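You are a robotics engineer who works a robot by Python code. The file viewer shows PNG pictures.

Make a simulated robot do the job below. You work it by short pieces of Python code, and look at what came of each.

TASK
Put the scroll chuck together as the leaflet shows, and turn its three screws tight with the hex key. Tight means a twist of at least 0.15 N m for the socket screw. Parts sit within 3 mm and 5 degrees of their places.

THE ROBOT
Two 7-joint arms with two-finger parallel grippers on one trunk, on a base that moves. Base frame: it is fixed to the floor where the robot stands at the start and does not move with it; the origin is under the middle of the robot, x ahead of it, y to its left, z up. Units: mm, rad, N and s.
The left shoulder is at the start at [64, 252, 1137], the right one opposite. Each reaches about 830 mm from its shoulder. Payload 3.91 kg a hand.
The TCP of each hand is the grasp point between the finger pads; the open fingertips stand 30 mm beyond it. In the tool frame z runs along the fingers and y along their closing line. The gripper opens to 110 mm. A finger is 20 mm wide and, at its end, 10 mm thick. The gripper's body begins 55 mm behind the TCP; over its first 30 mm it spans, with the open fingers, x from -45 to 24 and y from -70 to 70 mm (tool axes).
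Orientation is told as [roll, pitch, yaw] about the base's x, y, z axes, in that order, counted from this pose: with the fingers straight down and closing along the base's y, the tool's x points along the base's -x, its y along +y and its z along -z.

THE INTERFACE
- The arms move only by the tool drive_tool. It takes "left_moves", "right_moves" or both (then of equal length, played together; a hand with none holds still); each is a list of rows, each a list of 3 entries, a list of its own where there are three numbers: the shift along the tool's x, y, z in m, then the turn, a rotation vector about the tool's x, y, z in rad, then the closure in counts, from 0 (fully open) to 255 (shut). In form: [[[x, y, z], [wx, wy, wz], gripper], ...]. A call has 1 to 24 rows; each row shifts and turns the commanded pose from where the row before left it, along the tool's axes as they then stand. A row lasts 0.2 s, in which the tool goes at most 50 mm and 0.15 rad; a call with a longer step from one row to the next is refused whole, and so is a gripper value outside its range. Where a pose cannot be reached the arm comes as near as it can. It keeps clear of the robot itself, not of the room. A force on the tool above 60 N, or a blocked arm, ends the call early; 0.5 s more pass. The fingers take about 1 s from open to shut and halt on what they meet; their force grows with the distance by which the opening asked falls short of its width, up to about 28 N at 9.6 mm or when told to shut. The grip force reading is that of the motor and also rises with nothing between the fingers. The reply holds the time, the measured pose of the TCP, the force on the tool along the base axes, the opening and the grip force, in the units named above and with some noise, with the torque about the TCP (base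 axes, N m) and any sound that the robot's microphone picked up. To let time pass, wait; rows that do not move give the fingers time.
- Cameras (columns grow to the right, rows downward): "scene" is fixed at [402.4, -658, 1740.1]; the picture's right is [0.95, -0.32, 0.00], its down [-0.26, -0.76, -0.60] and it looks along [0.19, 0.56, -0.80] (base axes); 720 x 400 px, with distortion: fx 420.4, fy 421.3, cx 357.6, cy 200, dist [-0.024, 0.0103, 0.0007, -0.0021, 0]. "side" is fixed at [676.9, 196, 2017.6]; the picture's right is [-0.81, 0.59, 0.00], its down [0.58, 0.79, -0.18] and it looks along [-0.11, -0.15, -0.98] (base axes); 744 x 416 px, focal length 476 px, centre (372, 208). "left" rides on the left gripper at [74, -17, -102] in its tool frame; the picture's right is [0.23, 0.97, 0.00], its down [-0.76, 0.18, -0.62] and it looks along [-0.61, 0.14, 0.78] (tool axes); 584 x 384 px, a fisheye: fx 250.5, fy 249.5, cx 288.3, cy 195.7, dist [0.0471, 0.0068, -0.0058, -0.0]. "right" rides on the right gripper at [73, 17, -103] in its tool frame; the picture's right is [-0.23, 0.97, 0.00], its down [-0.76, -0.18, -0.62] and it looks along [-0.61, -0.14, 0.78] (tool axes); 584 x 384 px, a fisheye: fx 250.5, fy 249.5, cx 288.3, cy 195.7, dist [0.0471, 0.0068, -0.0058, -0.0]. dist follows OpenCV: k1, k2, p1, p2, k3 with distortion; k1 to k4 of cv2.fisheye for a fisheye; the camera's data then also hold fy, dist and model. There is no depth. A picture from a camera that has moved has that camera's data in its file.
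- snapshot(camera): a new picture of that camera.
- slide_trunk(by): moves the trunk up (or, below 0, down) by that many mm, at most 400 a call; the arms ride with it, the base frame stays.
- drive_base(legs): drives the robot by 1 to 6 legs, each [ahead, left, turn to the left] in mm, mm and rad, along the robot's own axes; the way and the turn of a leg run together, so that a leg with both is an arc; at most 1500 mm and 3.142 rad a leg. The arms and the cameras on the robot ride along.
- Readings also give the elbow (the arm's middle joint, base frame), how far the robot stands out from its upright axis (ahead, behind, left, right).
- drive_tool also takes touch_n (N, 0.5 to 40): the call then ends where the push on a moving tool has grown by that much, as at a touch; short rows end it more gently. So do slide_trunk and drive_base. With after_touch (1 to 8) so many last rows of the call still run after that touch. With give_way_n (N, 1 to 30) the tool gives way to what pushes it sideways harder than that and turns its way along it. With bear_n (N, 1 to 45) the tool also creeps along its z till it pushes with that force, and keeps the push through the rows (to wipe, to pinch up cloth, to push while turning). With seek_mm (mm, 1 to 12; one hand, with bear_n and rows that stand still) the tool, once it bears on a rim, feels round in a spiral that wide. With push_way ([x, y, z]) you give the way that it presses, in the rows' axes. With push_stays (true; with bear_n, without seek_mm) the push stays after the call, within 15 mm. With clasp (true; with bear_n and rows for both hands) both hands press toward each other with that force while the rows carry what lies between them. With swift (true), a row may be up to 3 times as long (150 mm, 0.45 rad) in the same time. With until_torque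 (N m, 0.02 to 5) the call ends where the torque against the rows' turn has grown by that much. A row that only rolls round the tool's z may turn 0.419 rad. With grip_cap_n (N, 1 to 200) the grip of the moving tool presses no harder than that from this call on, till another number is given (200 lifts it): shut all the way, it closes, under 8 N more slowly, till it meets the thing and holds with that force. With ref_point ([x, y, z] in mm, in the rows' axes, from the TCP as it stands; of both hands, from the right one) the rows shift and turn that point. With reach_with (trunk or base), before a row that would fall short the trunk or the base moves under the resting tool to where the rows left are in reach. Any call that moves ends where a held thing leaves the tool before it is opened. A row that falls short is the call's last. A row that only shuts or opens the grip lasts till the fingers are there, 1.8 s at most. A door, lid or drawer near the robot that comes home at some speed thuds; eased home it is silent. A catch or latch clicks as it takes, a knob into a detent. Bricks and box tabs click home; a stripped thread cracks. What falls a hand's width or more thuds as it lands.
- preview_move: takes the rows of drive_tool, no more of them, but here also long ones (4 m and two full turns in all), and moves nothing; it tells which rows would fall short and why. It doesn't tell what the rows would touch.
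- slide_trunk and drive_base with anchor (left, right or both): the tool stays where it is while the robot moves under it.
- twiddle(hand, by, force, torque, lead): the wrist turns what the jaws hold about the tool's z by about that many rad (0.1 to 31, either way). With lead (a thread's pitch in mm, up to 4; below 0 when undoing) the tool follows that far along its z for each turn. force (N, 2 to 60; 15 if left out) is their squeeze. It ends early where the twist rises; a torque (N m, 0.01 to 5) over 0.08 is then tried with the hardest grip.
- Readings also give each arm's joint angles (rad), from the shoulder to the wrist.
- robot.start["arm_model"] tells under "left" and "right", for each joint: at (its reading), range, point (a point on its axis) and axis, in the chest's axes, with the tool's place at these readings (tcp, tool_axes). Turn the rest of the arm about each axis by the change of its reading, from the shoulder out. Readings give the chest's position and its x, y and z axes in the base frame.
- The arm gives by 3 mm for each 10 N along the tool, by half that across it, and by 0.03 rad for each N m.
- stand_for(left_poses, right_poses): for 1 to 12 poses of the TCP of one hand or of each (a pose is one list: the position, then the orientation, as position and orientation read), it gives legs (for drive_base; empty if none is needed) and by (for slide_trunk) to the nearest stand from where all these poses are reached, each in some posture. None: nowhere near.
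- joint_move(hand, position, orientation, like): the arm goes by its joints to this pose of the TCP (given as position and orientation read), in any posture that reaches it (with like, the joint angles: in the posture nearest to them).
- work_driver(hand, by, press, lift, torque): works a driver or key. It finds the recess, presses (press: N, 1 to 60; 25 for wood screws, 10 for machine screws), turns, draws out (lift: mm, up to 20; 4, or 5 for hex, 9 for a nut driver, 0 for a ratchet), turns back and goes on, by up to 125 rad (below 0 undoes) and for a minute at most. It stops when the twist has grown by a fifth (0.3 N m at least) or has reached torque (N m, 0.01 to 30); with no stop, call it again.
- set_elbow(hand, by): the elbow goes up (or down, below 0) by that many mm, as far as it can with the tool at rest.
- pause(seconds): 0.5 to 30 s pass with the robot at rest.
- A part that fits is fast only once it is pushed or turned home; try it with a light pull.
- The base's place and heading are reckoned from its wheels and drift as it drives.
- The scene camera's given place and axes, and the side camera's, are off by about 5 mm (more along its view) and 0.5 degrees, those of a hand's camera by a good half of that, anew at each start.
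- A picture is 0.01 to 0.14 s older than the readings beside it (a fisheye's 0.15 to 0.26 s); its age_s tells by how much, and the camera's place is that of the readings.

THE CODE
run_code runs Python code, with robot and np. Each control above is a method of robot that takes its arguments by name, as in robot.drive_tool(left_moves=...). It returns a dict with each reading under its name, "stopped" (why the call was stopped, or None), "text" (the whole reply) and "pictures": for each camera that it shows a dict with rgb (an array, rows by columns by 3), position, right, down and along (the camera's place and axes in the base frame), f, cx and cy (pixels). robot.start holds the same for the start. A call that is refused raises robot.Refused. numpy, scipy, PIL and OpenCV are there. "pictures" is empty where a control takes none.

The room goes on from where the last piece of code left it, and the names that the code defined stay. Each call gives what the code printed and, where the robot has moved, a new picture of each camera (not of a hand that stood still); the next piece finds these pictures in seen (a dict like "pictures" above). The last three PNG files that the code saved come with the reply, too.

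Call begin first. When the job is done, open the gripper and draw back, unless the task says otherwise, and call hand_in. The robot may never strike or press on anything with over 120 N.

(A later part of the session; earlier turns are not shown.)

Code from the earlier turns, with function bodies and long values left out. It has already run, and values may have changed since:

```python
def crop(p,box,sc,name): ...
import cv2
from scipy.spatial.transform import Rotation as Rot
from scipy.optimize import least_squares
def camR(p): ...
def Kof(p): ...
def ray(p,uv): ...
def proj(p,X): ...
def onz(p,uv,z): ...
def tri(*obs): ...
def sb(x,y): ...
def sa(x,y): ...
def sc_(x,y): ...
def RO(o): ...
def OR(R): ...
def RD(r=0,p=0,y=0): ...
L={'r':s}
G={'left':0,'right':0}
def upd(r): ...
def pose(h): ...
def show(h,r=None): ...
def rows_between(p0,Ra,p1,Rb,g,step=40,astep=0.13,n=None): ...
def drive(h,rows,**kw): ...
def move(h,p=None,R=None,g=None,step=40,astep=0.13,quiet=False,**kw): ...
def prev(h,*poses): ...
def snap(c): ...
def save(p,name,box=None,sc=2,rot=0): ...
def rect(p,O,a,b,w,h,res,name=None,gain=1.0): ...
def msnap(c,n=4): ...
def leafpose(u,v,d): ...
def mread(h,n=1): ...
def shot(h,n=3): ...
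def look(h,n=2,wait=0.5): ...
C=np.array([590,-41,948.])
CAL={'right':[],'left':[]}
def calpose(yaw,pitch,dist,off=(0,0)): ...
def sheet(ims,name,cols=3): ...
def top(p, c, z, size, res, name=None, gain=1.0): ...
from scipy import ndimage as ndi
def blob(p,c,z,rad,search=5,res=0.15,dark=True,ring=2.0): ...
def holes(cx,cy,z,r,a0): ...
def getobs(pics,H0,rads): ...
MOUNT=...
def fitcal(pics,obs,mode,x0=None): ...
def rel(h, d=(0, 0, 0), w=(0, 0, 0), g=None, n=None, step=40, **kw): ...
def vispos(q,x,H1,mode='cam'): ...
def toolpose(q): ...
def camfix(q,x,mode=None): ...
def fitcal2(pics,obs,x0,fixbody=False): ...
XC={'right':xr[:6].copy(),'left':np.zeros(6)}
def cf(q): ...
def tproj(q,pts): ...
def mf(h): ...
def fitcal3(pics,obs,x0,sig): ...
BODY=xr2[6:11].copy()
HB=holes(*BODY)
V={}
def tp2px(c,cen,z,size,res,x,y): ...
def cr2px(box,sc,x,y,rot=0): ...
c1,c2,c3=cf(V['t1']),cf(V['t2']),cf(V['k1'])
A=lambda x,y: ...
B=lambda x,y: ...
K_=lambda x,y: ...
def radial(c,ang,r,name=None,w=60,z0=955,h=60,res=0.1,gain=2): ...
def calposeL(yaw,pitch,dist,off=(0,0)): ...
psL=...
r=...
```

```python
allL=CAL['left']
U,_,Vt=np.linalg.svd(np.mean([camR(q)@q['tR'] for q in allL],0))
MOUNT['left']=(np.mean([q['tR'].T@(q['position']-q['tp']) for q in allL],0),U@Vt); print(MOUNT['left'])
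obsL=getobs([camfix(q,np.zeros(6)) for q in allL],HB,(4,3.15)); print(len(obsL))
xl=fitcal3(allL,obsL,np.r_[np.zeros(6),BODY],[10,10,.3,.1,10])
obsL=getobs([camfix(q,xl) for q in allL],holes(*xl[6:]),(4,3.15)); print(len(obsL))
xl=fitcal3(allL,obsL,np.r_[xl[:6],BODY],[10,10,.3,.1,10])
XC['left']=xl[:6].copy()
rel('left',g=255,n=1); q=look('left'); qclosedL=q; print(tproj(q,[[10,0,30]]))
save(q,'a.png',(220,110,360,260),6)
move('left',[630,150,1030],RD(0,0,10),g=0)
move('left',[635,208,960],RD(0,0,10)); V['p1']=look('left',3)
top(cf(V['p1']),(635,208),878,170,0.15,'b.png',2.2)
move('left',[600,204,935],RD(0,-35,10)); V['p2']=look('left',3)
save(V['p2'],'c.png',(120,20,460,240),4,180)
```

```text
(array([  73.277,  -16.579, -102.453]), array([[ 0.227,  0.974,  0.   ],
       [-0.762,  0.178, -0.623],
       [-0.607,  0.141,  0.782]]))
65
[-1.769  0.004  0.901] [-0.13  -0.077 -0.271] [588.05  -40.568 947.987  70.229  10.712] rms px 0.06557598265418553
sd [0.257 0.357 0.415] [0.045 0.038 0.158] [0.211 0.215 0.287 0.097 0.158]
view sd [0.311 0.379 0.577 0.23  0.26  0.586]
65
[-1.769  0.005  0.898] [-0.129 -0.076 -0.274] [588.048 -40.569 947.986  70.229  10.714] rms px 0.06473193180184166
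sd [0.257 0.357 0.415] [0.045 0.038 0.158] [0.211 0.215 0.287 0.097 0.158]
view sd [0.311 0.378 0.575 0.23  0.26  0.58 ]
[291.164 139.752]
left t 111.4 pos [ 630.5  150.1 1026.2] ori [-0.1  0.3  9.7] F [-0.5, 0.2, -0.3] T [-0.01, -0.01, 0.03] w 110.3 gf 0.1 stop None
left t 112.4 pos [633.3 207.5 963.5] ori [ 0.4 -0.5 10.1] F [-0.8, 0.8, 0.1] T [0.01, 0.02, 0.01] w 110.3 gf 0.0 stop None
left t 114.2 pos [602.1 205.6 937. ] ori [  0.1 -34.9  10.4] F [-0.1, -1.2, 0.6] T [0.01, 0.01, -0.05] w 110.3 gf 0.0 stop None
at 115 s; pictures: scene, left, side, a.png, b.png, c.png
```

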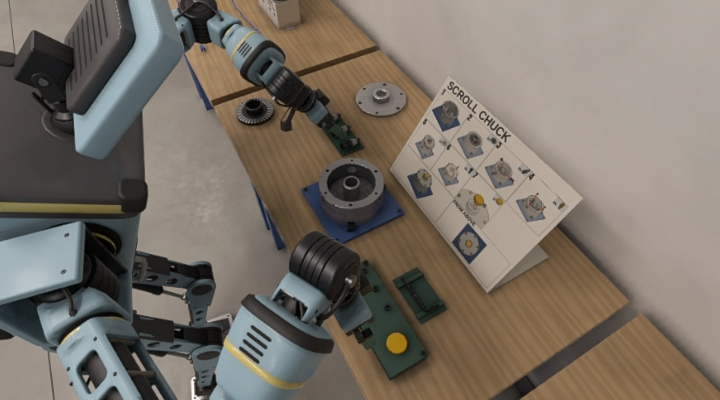

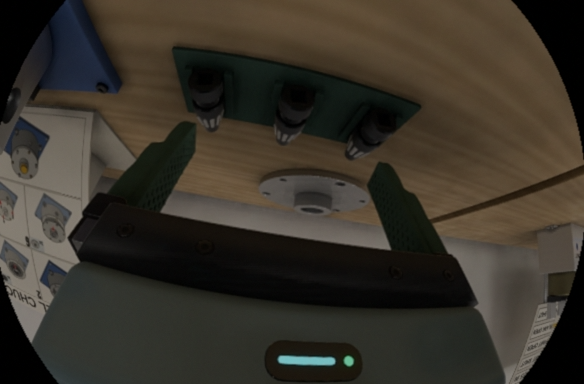

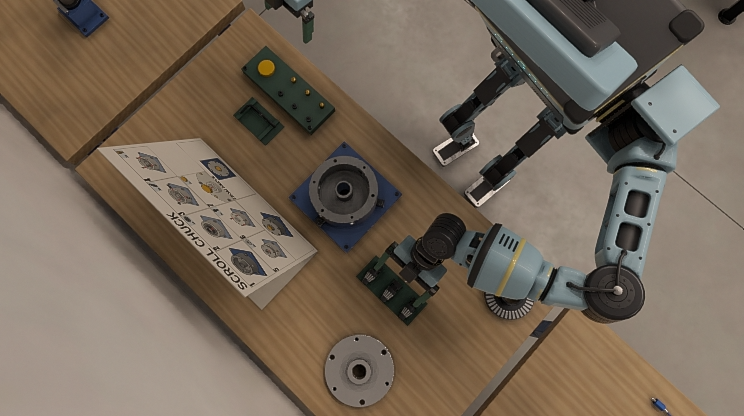

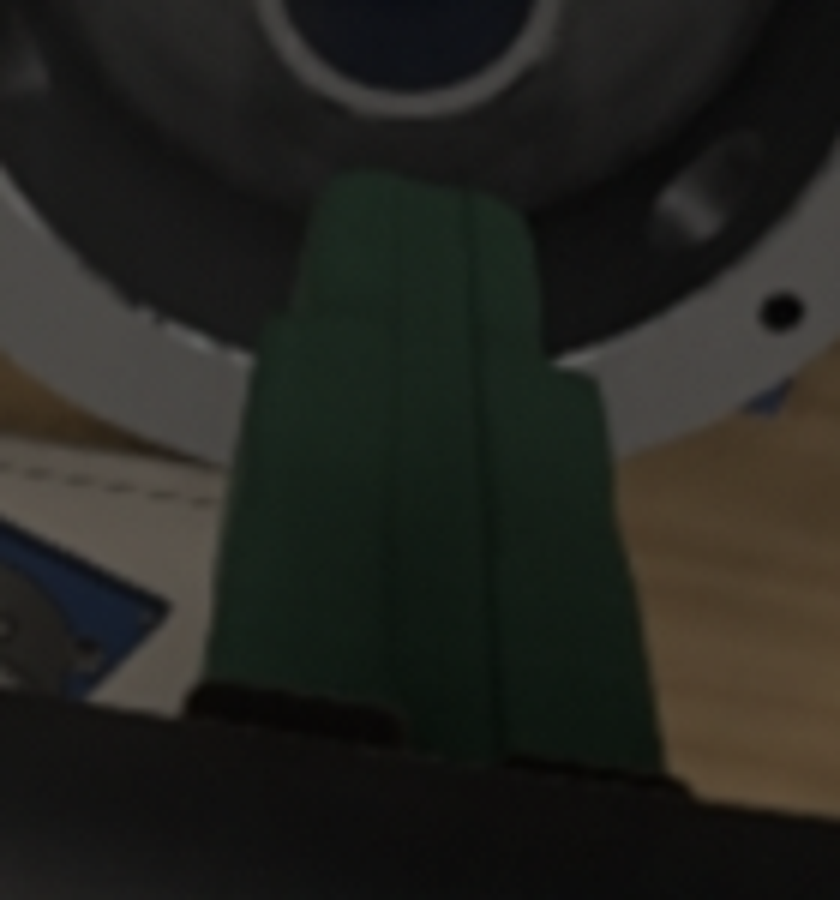

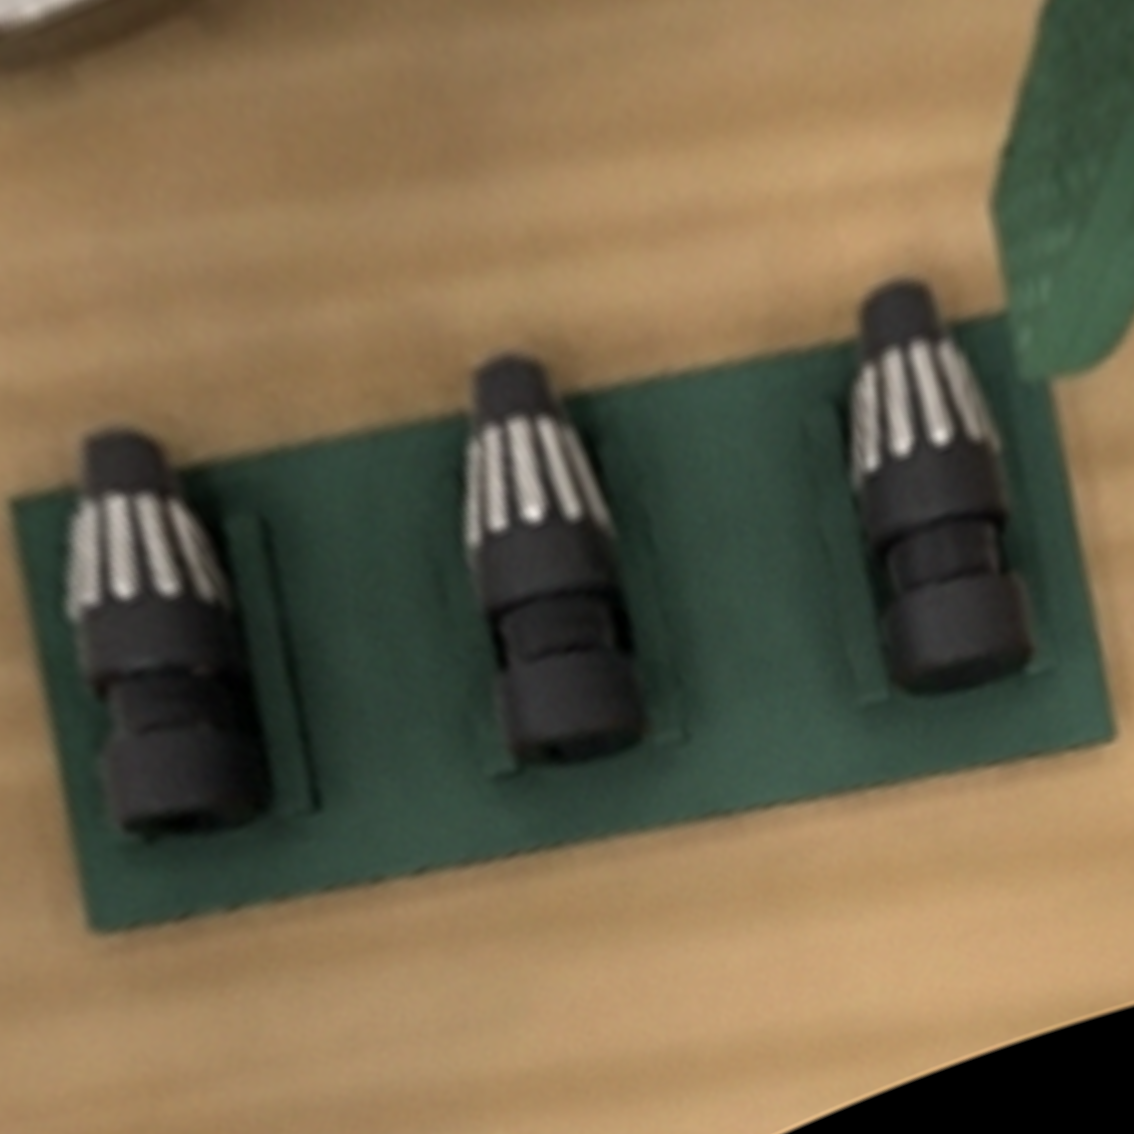

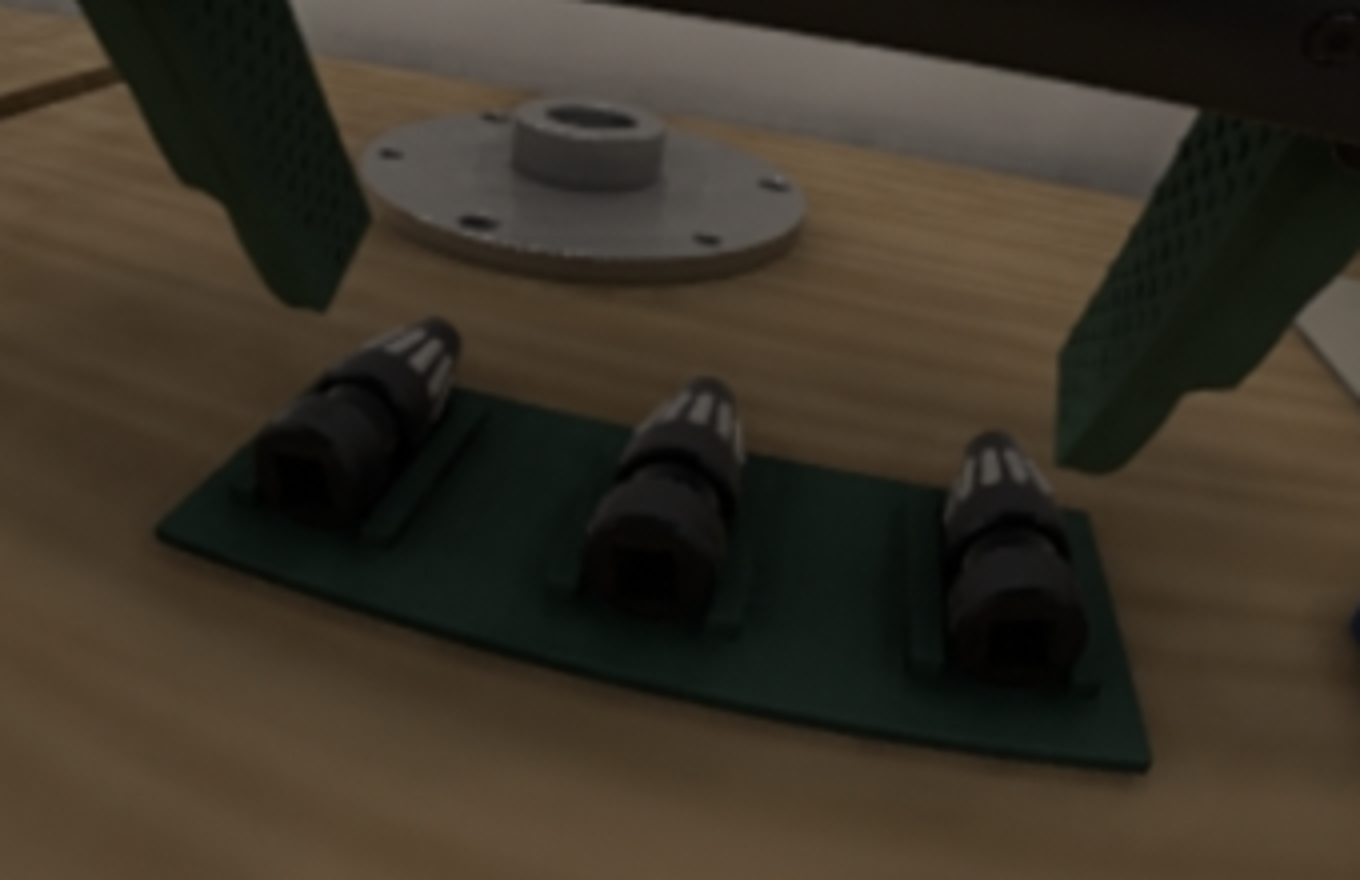

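```python
BODY=np.array([587.97,-40.66,947.95,70.24,10.6]); HB=holes(*BODY)
move('left',[560,260,1020],RD(0,-15,10))
move('left',[430,383,985],RD(0,0,10)); V['s1']=look('left',3)
top(cf(V['s1']),(418,383),893,150,0.15,'a.png',2)
move('left',[385,378,960],RD(0,-30,10)); V['s2']=look('left',3)
save(V['s2'],'b.png',(160,0,420,200),5,180)
```

```text
left t 115.7 pos [ 560.9  259.9 1020.9] ori [ -0.1 -15.    9.6] F [-0.5, 0.6, -0.5] T [-0.03, 0.01, 0.0] w 110.3 gf 0.1 stop None
left t 117.2 pos [427.5 384.5 981.7] ori [-0.1 -0.5  9.9] F [-0.3, -0.2, -0.1] T [0.01, -0.03, -0.01] w 110.3 gf 0.0 stop None
left t 119.2 pos [388.7 378.2 958.7] ori [  0.2 -30.   10.1] F [0.2, -0.1, -0.5] T [0.03, 0.0, -0.03] w 110.3 gf 0.1 stop None
at 120 s; pictures: scene, left, side, a.png, b.png
```

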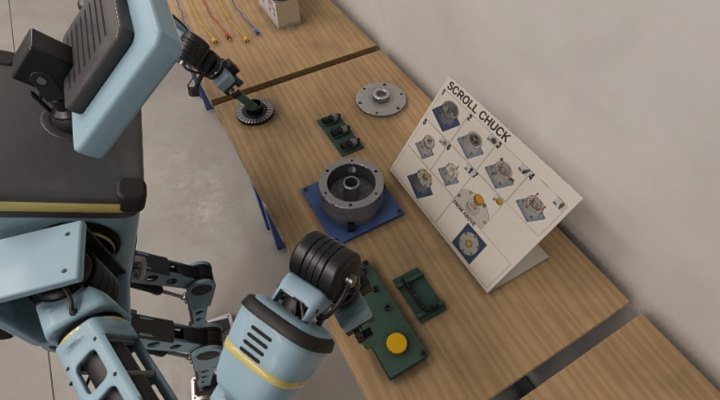

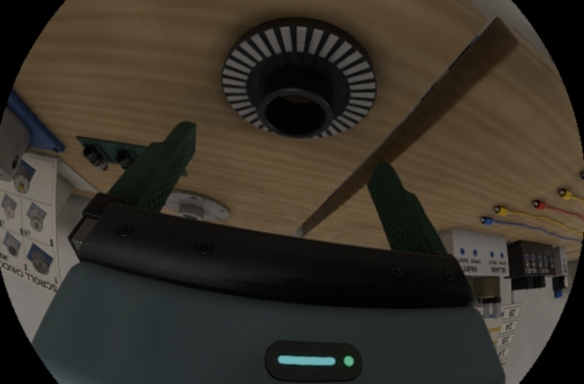

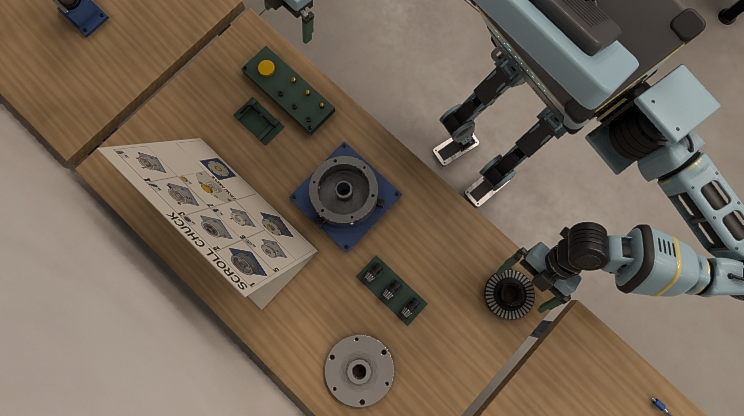

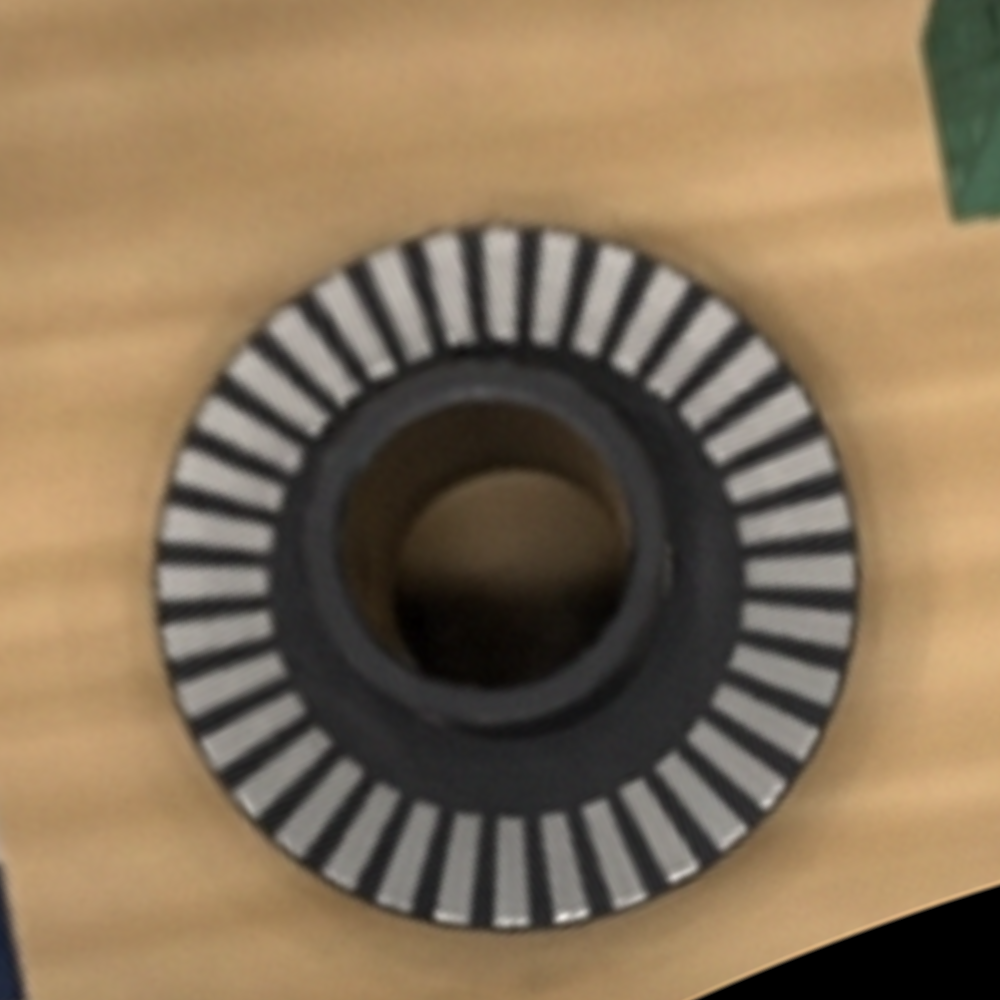

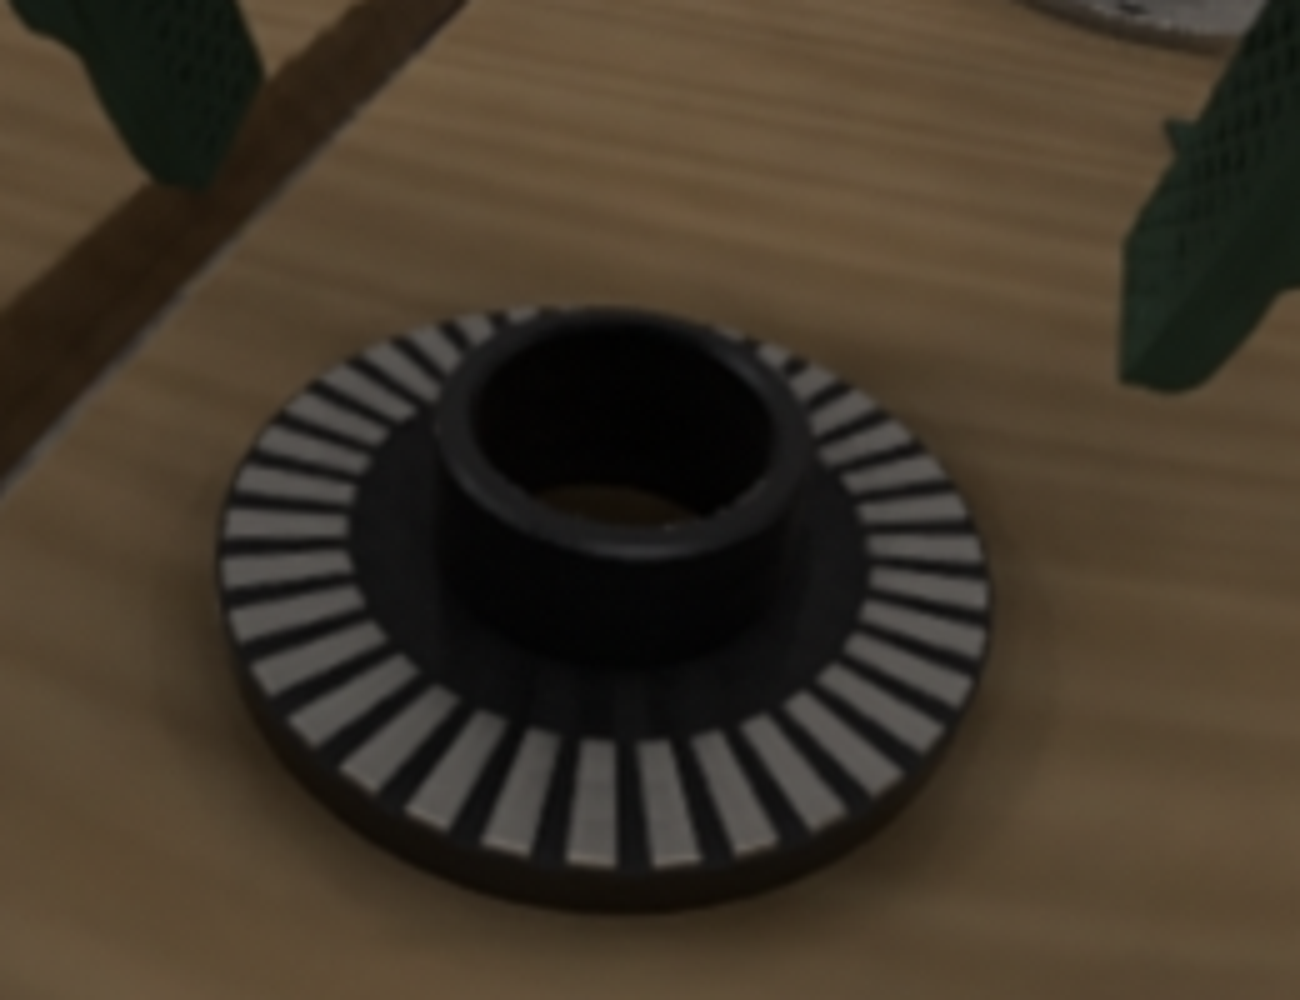

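```python
def fitcirc(obs,x0):
    def f(x):
        return np.array([np.linalg.norm(onz(c,uv,x[2])[:2]-x[:2])-x[3] for c,uv in obs])
    r=least_squares(f,x0); return r.x,np.round(np.sqrt((r.fun**2).mean()),2)
c1,c2=cf(V['s1']),cf(V['s2'])
A=lambda x,y: (c1,tp2px(c1,(418,383),893,150,0.15,x,y))
B=lambda x,y: (c2,cr2px((160,0,420,200),5,x,y,180))
print('disc',fitcirc([A(157,575),A(860,575),A(508,223),A(510,929),B(218,560),B(992,610),B(620,871)],[410,383,875,55]))
print('collar in',fitcirc([A(341,545),A(632,545),A(487,399),A(487,689),B(470,420),B(776,440),B(620,320),B(630,527)],[410,383,900,22]))
print('collar out',fitcirc([A(303,545),A(670,545),A(487,360),A(487,724),B(433,420),B(812,445),B(620,306),B(630,560)],[410,383,900,22]))
print('bore bottom',onz(*A(397,575),860),onz(*A(510,468),860), 'disc bottom',onz(*B(620,913),860),'collar foot',onz(*B(625,667),874))
def edgecirc(c,x,dr=2.5,n=72,sign=0,res=0.1,angs=None,thr=3):
    # edge points near a level circle x=(cx,cy,z,r); sign +1: brighter outside
    out=[]; g=c['rgb'].astype(np.float32).mean(2)
    rs=np.arange(-dr,dr+1e-6,res)
    for a in (np.linspace(0,2*np.pi,n,endpoint=False) if angs is None else np.radians(angs)):
        P=np.c_[x[0]+(x[3]+rs)*np.cos(a),x[1]+(x[3]+rs)*np.sin(a),np.full(len(rs),x[2])]
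        uv=proj(c,P).astype(np.float32)
        if uv[:,1].min()<2 or uv[:,1].max()>380: continue
        pr=cv2.remap(g,uv[None,:,0].copy(),uv[None,:,1].copy(),cv2.INTER_CUBIC)[0]
        d=ndi.gaussian_filter1d(pr,4,order=1,mode='nearest')/res
        d=np.abs(d) if sign==0 else d*sign
        i=d.argmax()
        if d[i]>thr and 2<i<len(rs)-3: out.append((c,uv[i]))
    return out
def fitcircR(obs,x0,fix=()):
    x0=np.array(x0,float); free=[i for i in range(4) if i not in fix]
    cs={}
    for c,uv in obs: cs.setdefault(id(c),(c,[]))[1].append(uv)
    rays=[(c['position'],np.atleast_2d(ray(c,np.array(u)))) for c,u in cs.values()]
    def f(v):
        x=x0.copy(); x[free]=v
        return np.concatenate([np.linalg.norm((p+d*((x[2]-p[2])/d[:,2])[:,None])[:,:2]-x[:2],axis=1)-x[3] for p,d in rays])
    r=least_squares(f,x0[free],loss='cauchy',f_scale=0.3); x=x0.copy(); x[free]=r.x
    return x,round(float(np.median(np.abs(r.fun))),2),len(obs)
cs=[cf(q) for q in CAL['right']+CAL['left']]
for nm,x,sg in [('outer',[588,-40.7,948,79],-1),('inner',[588,-40.7,948,59.5],1),('hub out',[588,-40.7,948,19.5],-1),('hub in',[588,-40.7,948,15.5],1)]:
    print(nm,fitcircR(sum([edgecirc(c,x,sign=sg) for c in cs],[]),x))
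```

```text
disc (array([411.506, 384.711, 872.519,  58.467]), np.float64(0.2))
collar in (array([410.233, 384.723, 896.901,  21.628]), np.float64(0.47))
collar out (array([410.988, 384.912, 895.397,  27.077]), np.float64(0.31))
bore bottom [414.739 405.795 860.   ] [433.569 385.909 860.   ] disc bottom [359.498 360.108 860.   ] collar foot [386.548 372.356 874.   ]
outer (array([588.253, -40.296, 946.691,  80.165]), 0.39, 1221)
inner (array([588.007, -40.378, 946.346,  60.355]), 0.38, 1495)
hub out (array([587.706, -40.528, 944.481,  20.473]), 0.45, 1430)
hub in (array([588.048, -40.445, 946.88 ,  15.826]), 0.34, 1512)
at 120 s; pictures: none, as the robot has not moved
```

```python
def gw(w): return int(np.clip(round(255*(1-w/110.)),0,255))
def est(h,wait=0.5):
    q=look(h,1,wait); c=cf(q); return c['cp'],c['cR'],q
def corr(h,p,R,cp,cR,**kw):
    w=Rot.from_matrix(R@cR.T).as_rotvec(); return rel(h,np.array(p)-cp,w,**kw)
def goto(h,p,R,g=None,tol=0.7,it=3,**kw):
    r=move(h,p,R,g,quiet=True,**kw)
    for i in range(it):
        if r['stopped']: print('STOP',r['stopped']); break
        cp,cR,q=est(h); ea=np.degrees(np.linalg.norm(Rot.from_matrix(R@cR.T).as_rotvec()))
        if np.linalg.norm(cp-p)<tol and ea<0.2: break
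        r=corr(h,p,R,cp,cR)
    else: cp,cR,q=est(h)
    print(h,'at',np.round(cp,1),np.round(np.degrees(OR(cR)),1),'F',mf(h),'w',L['r'][h+'_gripper_width']); return q
Rs=RD(0,0,10)
move('left',[405,384.8,960],Rs,g=gw(75))
q=goto('left',[411.4,384.8,935],Rs)
c=cf(q); x=[411.4,384.8,872.5,58.5]
print(fitcircR(edgecirc(c,x,sign=1),x,fix=(2,)))
top(c,(411.4,384.8),872.5,150,0.15,'a.png',2)
```

```text
left t 121.1 pos [403.5 384.5 962.5] ori [-0.1 -0.1  9.9] F [0.1, 0.0, -0.4] T [-0.02, -0.01, 0.01] w 74.9 gf 0.2 stop None
left at [411.4 384.4 935.8] [0.2 0.  9.7] F [-0.42 -0.28  0.07] w 74.9
(array([411.548, 385.205, 872.5  ,  58.779]), 0.24, 55)
at 125 s; pictures: scene, left, side, a.png
```

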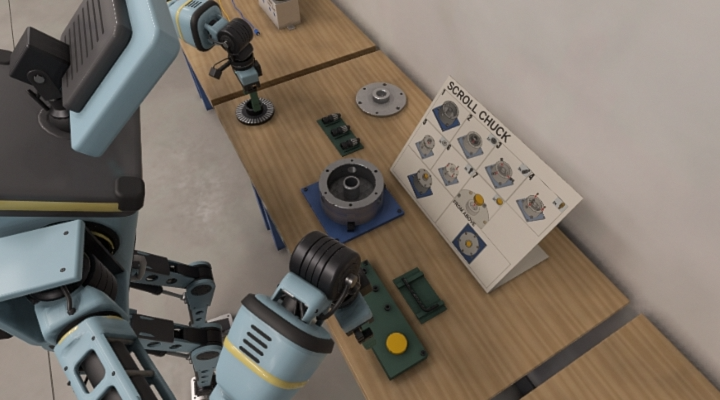

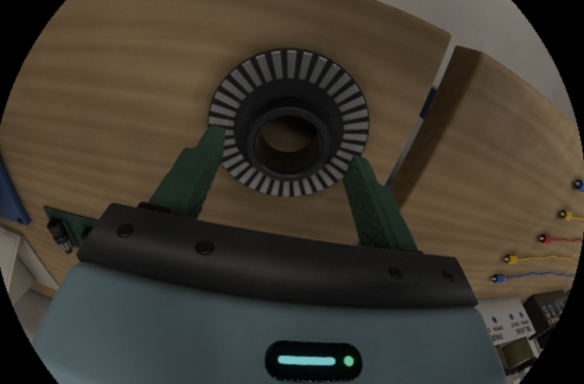

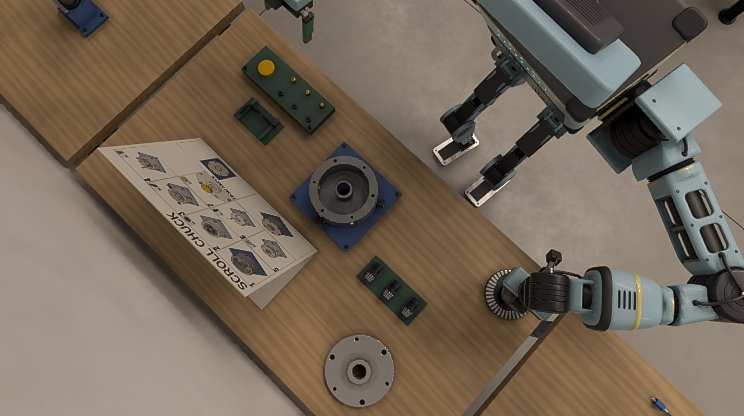

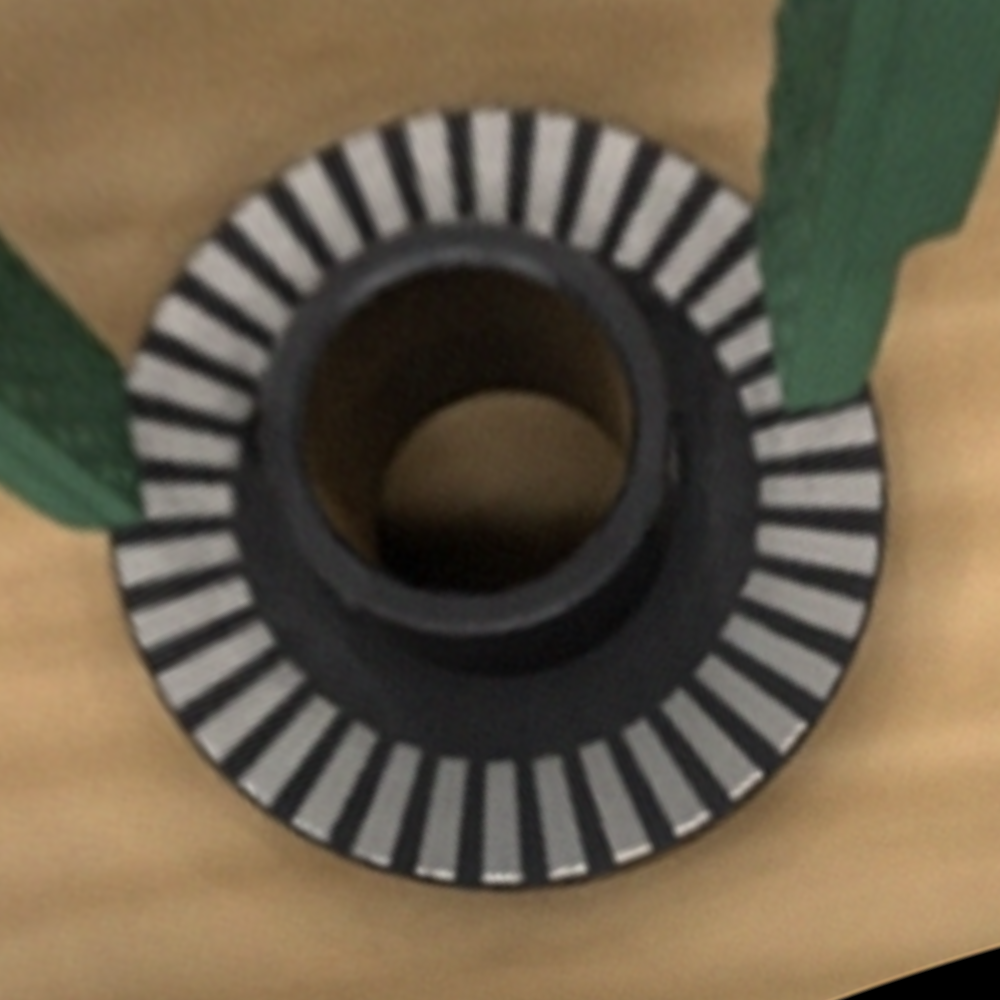

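```python
q=goto('left',[411.5,385,907.5],Rs,step=10)
def grip(h,g,**kw):
    G[h]=g; r=drive(h,[[[0,0,0],[0,0,0],int(g)]],**kw); show(h); return r
grip('left',255)
qg=look('left'); print(mf('left'))
rel('left',(0,0,30),n=6); q=look('left'); show('left'); print(mf('left'))
c0=cf(qg); c=cf(q)
x=[411.4,384.8,872.5,58.7]; print(fitcircR(edgecirc(c0,x,sign=1),x,fix=(2,)),c0['cp'])
dz=c['cp'][2]-c0['cp'][2]
x=[411.4,384.8,872.5+dz,58.7]; print(fitcircR(edgecirc(c,x,sign=1),x,fix=(2,)),c['cp'])
sheet([qg['rgb'],q['rgb']],'a.png',2)
```

```text
left at [410.7 384.8 908.5] [-0.  -0.2 10. ] F [0.19 0.23 0.31] w 74.9
left t 130.7 pos [411.  385.1 908.6] ori [-0.1 -0.1 10. ] F [0.0, 3.5, -0.5] T [0.02, -0.04, -0.05] w 53.3 gf 28.3 stop None
[0.8  2.64 0.21]
left t 133.2 pos [412.2 385.9 936.9] ori [-0.1  0.  10. ] F [1.5, 0.2, -10.5] T [0.02, 0.05, -0.01] w 53.3 gf 27.7 stop None
[ -0.43  -0.45 -10.12]
(array([411.138, 385.237, 872.5  ,  59.267]), 0.26, 54) [410.716 384.979 908.523]
(array([412.137, 386.233, 901.346,  59.271]), 0.18, 52) [411.741 386.066 937.368]
at 133 s; pictures: scene, left, side, a.png
```

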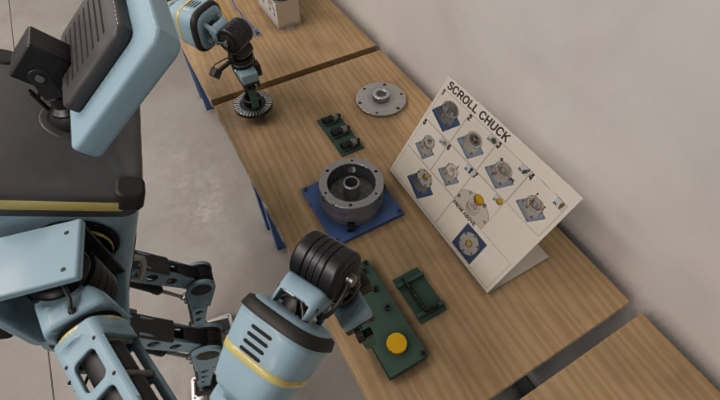

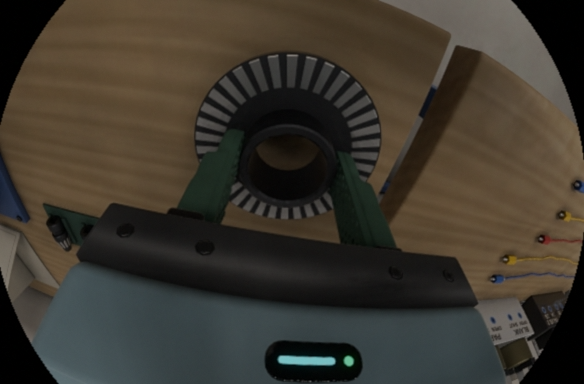

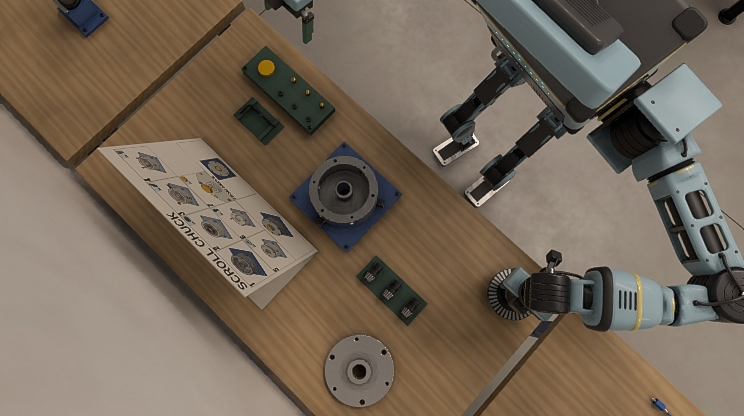

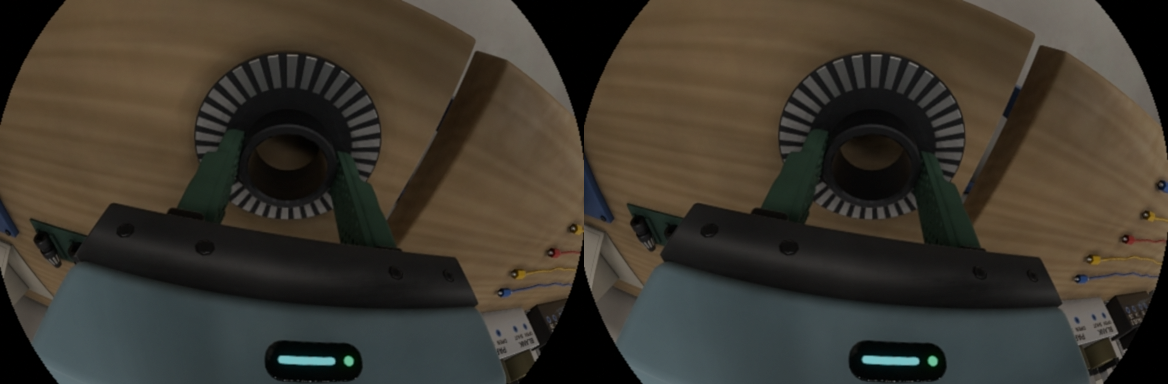

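```python
def vloc(q,use=range(6),HBx=None,rads=(4,3.15),search=2.5,thr=12,verbose=True):
    Hh=HB if HBx is None else HBx
    c=cf(q); ob=[]
    for k in use:
        uv0=proj(c,Hh[k])
        if not(6<uv0[1]<225 and 10<uv0[0]<574): continue
        X,uv,scr,mn=blob(c,Hh[k],Hh[k][2],rads[k%2],search=search)
        if scr>thr and np.linalg.norm(X-Hh[k])<search-0.2: ob.append((k,uv,scr))
    def f(v):
        cc=dict(c); cc['position']=c['position']+v
        return np.r_[np.concatenate([proj(cc,Hh[k])-uv for k,uv,_ in ob]+[np.zeros(0)])/0.15,v/0.55]
    r=least_squares(f,np.zeros(3),loss='soft_l1',f_scale=2)
    c['position']=c['position']+r.x; c['cp']=c['cp']+r.x
    if verbose: print('  vloc',np.round(c['cp'],2),'d',np.round(r.x,2),'holes',[(k,int(s_)) for k,_,s_ in ob],'res',np.round(np.abs(r.fun[:-3]).max()*.15,2) if ob else None,'ori',np.round(np.degrees(OR(c['cR'])),2))
    return c
move('left',[430,360,1030],Rs,step=25)
move('left',[587.6,-40.9,1030],Rs,step=25)
q=goto('left',[587.6,-40.9,1004],Rs,step=10)
c=vloc(q)
x=[588,-40.7,c['cp'][2]-36,59.2]; print(fitcircR(edgecirc(c,x,sign=0),x,fix=(2,)))
save(q,'a.png',(150,10,430,240),4)
```

```text
left t 134.7 pos [ 429.9  358.5 1029.2] ori [-0.1  0.  10. ] F [0.5, -0.1, -9.9] T [0.0, 0.02, 0.02] w 53.3 gf 28.1 stop None
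left t 138.8 pos [ 587.7  -38.8 1031.8] ori [ 0.1  0.  10. ] F [-0.1, -0.2, -10.4] T [0.0, -0.01, -0.01] w 53.3 gf 26.9 stop None
left at [ 587.7  -39.4 1003.3] [ 0.  -0.1 10. ] F [ -0.44  -0.05 -10.08] w 53.3
  vloc [ 587.21  -39.09 1002.69] d [-0.54  0.34 -0.63] holes [(2, 43), (3, 18), (4, 38), (5, 28)] res 0.29 ori [ 0.04 -0.06  9.99]
(array([587.595, -39.477, 966.689,  58.618]), 0.69, 63)
at 144 s; pictures: scene, left, side, a.png
```

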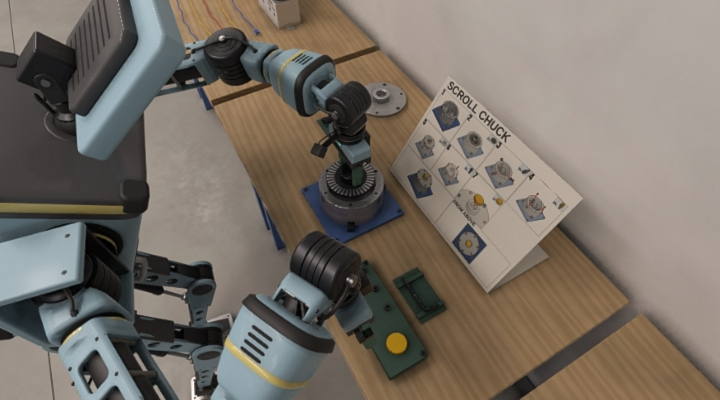

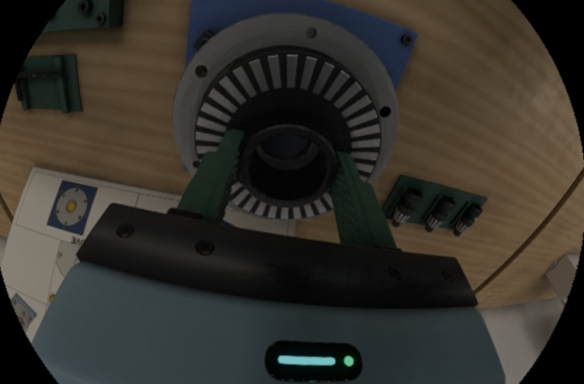

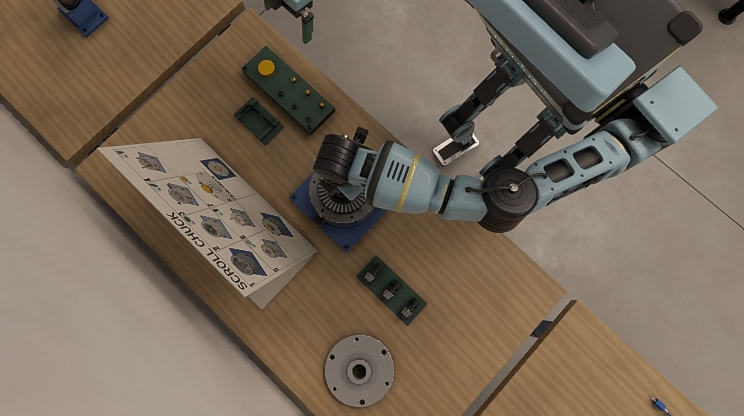

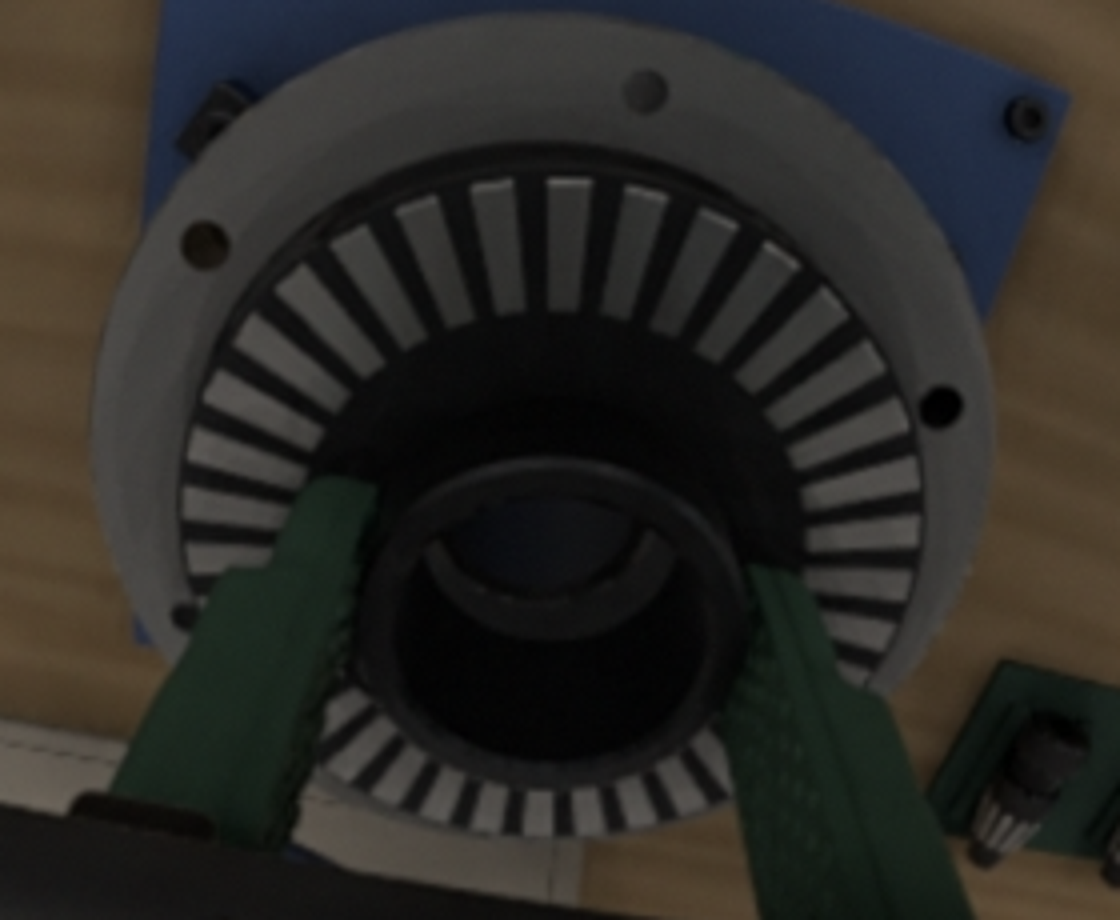

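```python
def vgo(h,p,R=None,tol=0.3,it=4,use=range(6),zt=0.7,**kw):
    for i in range(it+1):
        q=look(h,2); c=vloc(q,use,**kw); d=np.array(p)-c['cp']
        w=np.zeros(3) if R is None else Rot.from_matrix(R@c['cR'].T).as_rotvec()
        if np.linalg.norm(w)<np.radians(0.2): w=np.zeros(3)
        if (np.linalg.norm(d[:2])<tol and abs(d[2])<zt and not w.any()) or i==it: break
        rel(h,d,w,step=3)
    return c
c=vgo('left',[587.6,-40.8,1000],Rs,use=(2,3,4))
r=rel('left',(0,0,-14),n=14,touch_n=5); show('left'); c=vloc(look('left'),(2,3,4)); print(mf('left'))
```

```text
vloc [ 587.14  -39.25 1002.66] d [-0.56  0.23 -0.66] holes [(2, 42), (3, 18), (4, 37)] res 0.17 ori [ 0.05 -0.06  9.98]
  vloc [587.66 -39.56 999.1 ] d [-0.46  0.82  0.01] holes [(2, 44), (3, 18), (4, 37)] res 0.19 ori [ 0.01 -0.03  9.97]
  vloc [587.2  -41.29 999.88] d [0.17 0.44 0.32] holes [(2, 46), (3, 13), (4, 34)] res 0.27 ori [ 0.03 -0.05 10.01]
  vloc [ 587.78  -42.33 1000.46] d [-0.42 -0.26  0.05] holes [(2, 46), (3, 18), (4, 34)] res 0.26 ori [-0.01 -0.06 10.01]
  vloc [587.74 -41.11 999.94] d [-0.44 -0.13 -1.38] holes [(2, 46), (3, 14), (4, 34)] res 0.24 ori [ 0.04 -0.06 10.01]
left t 152.3 pos [587.3 -40.3 988.6] ori [-0.2 -0.1 10. ] F [0.6, -0.4, -8.4] T [0.01, -0.01, 0.01] w 53.3 gf 28.1 stop None
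  vloc [587.38 -40.34 986.18] d [-0.32  0.59 -0.06] holes [(2, 55), (3, 21), (4, 44)] res 0.46 ori [-0.   -0.03 10.06]
[ -0.07  -0.08 -10.31]
at 153 s; pictures: scene, left, side
```

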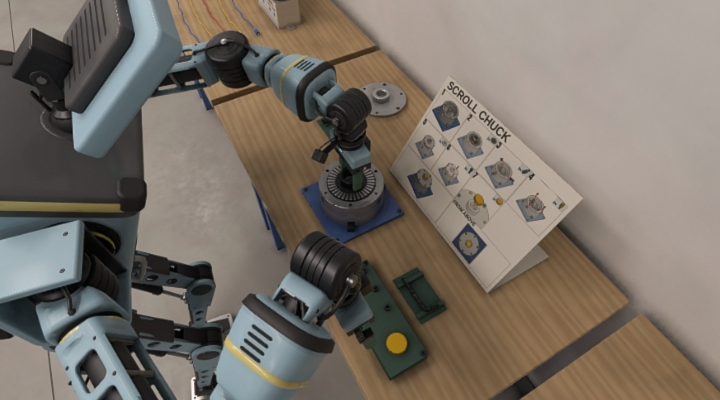

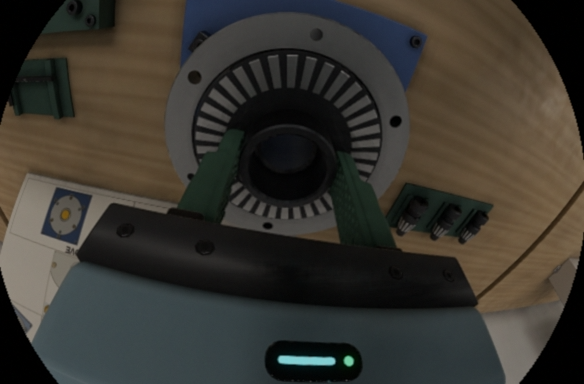

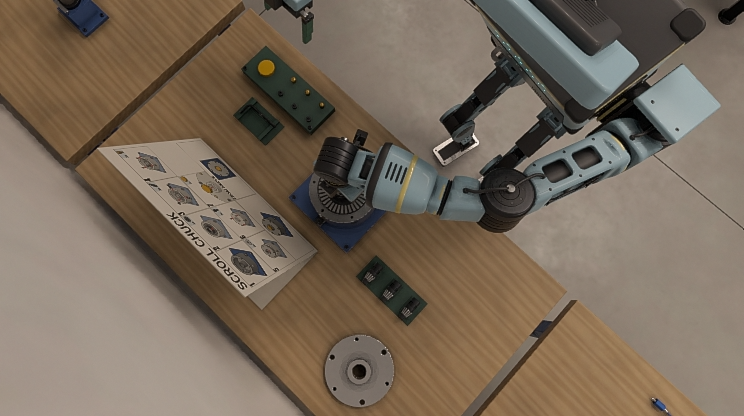

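```python
r=rel('left',(0,0,-48),n=24,touch_n=12); show('left'); c=vloc(look('left'),(2,3,4)); print(mf('left'))
```

```text
left t 158.1 pos [587.9 -39.9 948. ] ori [-0.1 -0.2 10. ] F [-1.4, 0.1, -7.1] T [-0.01, -0.08, 0.0] w 53.3 gf 28.2 stop stopped in row 24 (left hand): the force on the tool changed by as much as was asked; the commanded pose now lies on the row's line, as far along as the tool got
  vloc [588.05 -40.65 947.77] d [ 0.58 -0.3  -0.23] holes [(2, 59), (3, 23), (4, 47)] res 0.26 ori [-0.02 -0.2  10.01]
[-1.05 -0.14 -8.2 ]
at 159 s; pictures: scene, left, side
```

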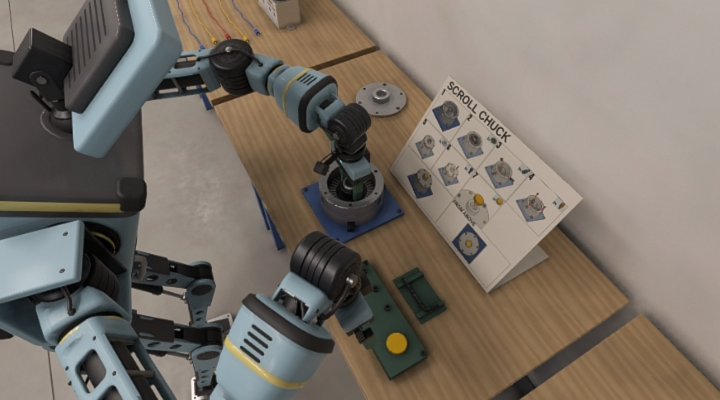

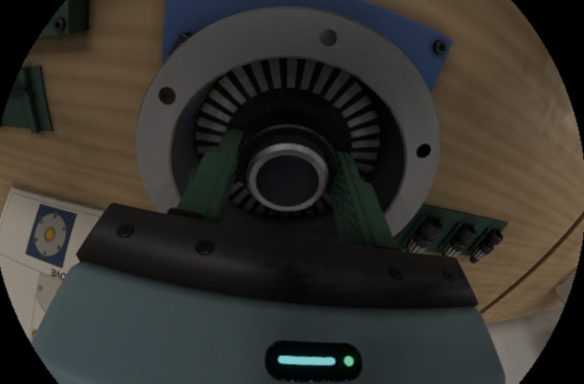

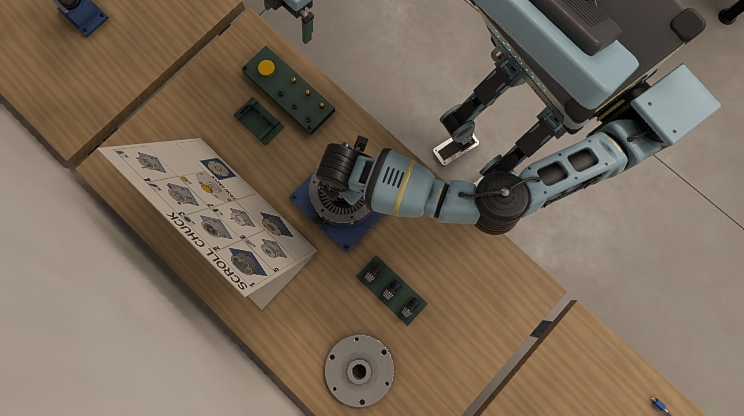

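```python
for i in range(2):
    rel('left',(0,0,-3),n=3); c=vloc(look('left'),(2,3,4)); print(mf('left'))
rel('left',(0,0,3),n=1)
grip('left',gw(66))
rel('left',(0,0,75),n=8); q=look('left',3); c=vloc(q)
x=[588,-40.7,936,27]; 
top(c,(588,-40.7),912,170,0.17,'a.png',2)
```

```text
vloc [587.27 -40.31 947.78] d [ 0.08 -0.    0.06] holes [(2, 59), (3, 23), (4, 47)] res 0.4 ori [-0.06 -0.23 10.06]
[ 1.16 -1.04 -1.29]
  vloc [587.19 -40.37 947.68] d [ 0.04 -0.06  0.05] holes [(2, 58), (3, 23), (4, 46)] res 0.35 ori [-0.06 -0.18 10.06]
[0.24 0.24 3.86]
left t 163.6 pos [587.2 -40.8 948.6] ori [-0.1 -0.1 10. ] F [0.0, -0.5, -0.6] T [-0.01, -0.01, 0.02] w 66.5 gf 0.1 stop None
  vloc [ 587.73  -40.06 1019.77] d [ 0.48 -0.43 -0.47] holes [(0, 50), (2, 53), (3, 22), (4, 42)] res 0.26 ori [-0.03 -0.19 10.07]
at 166 s; pictures: scene, left, side, a.png
```

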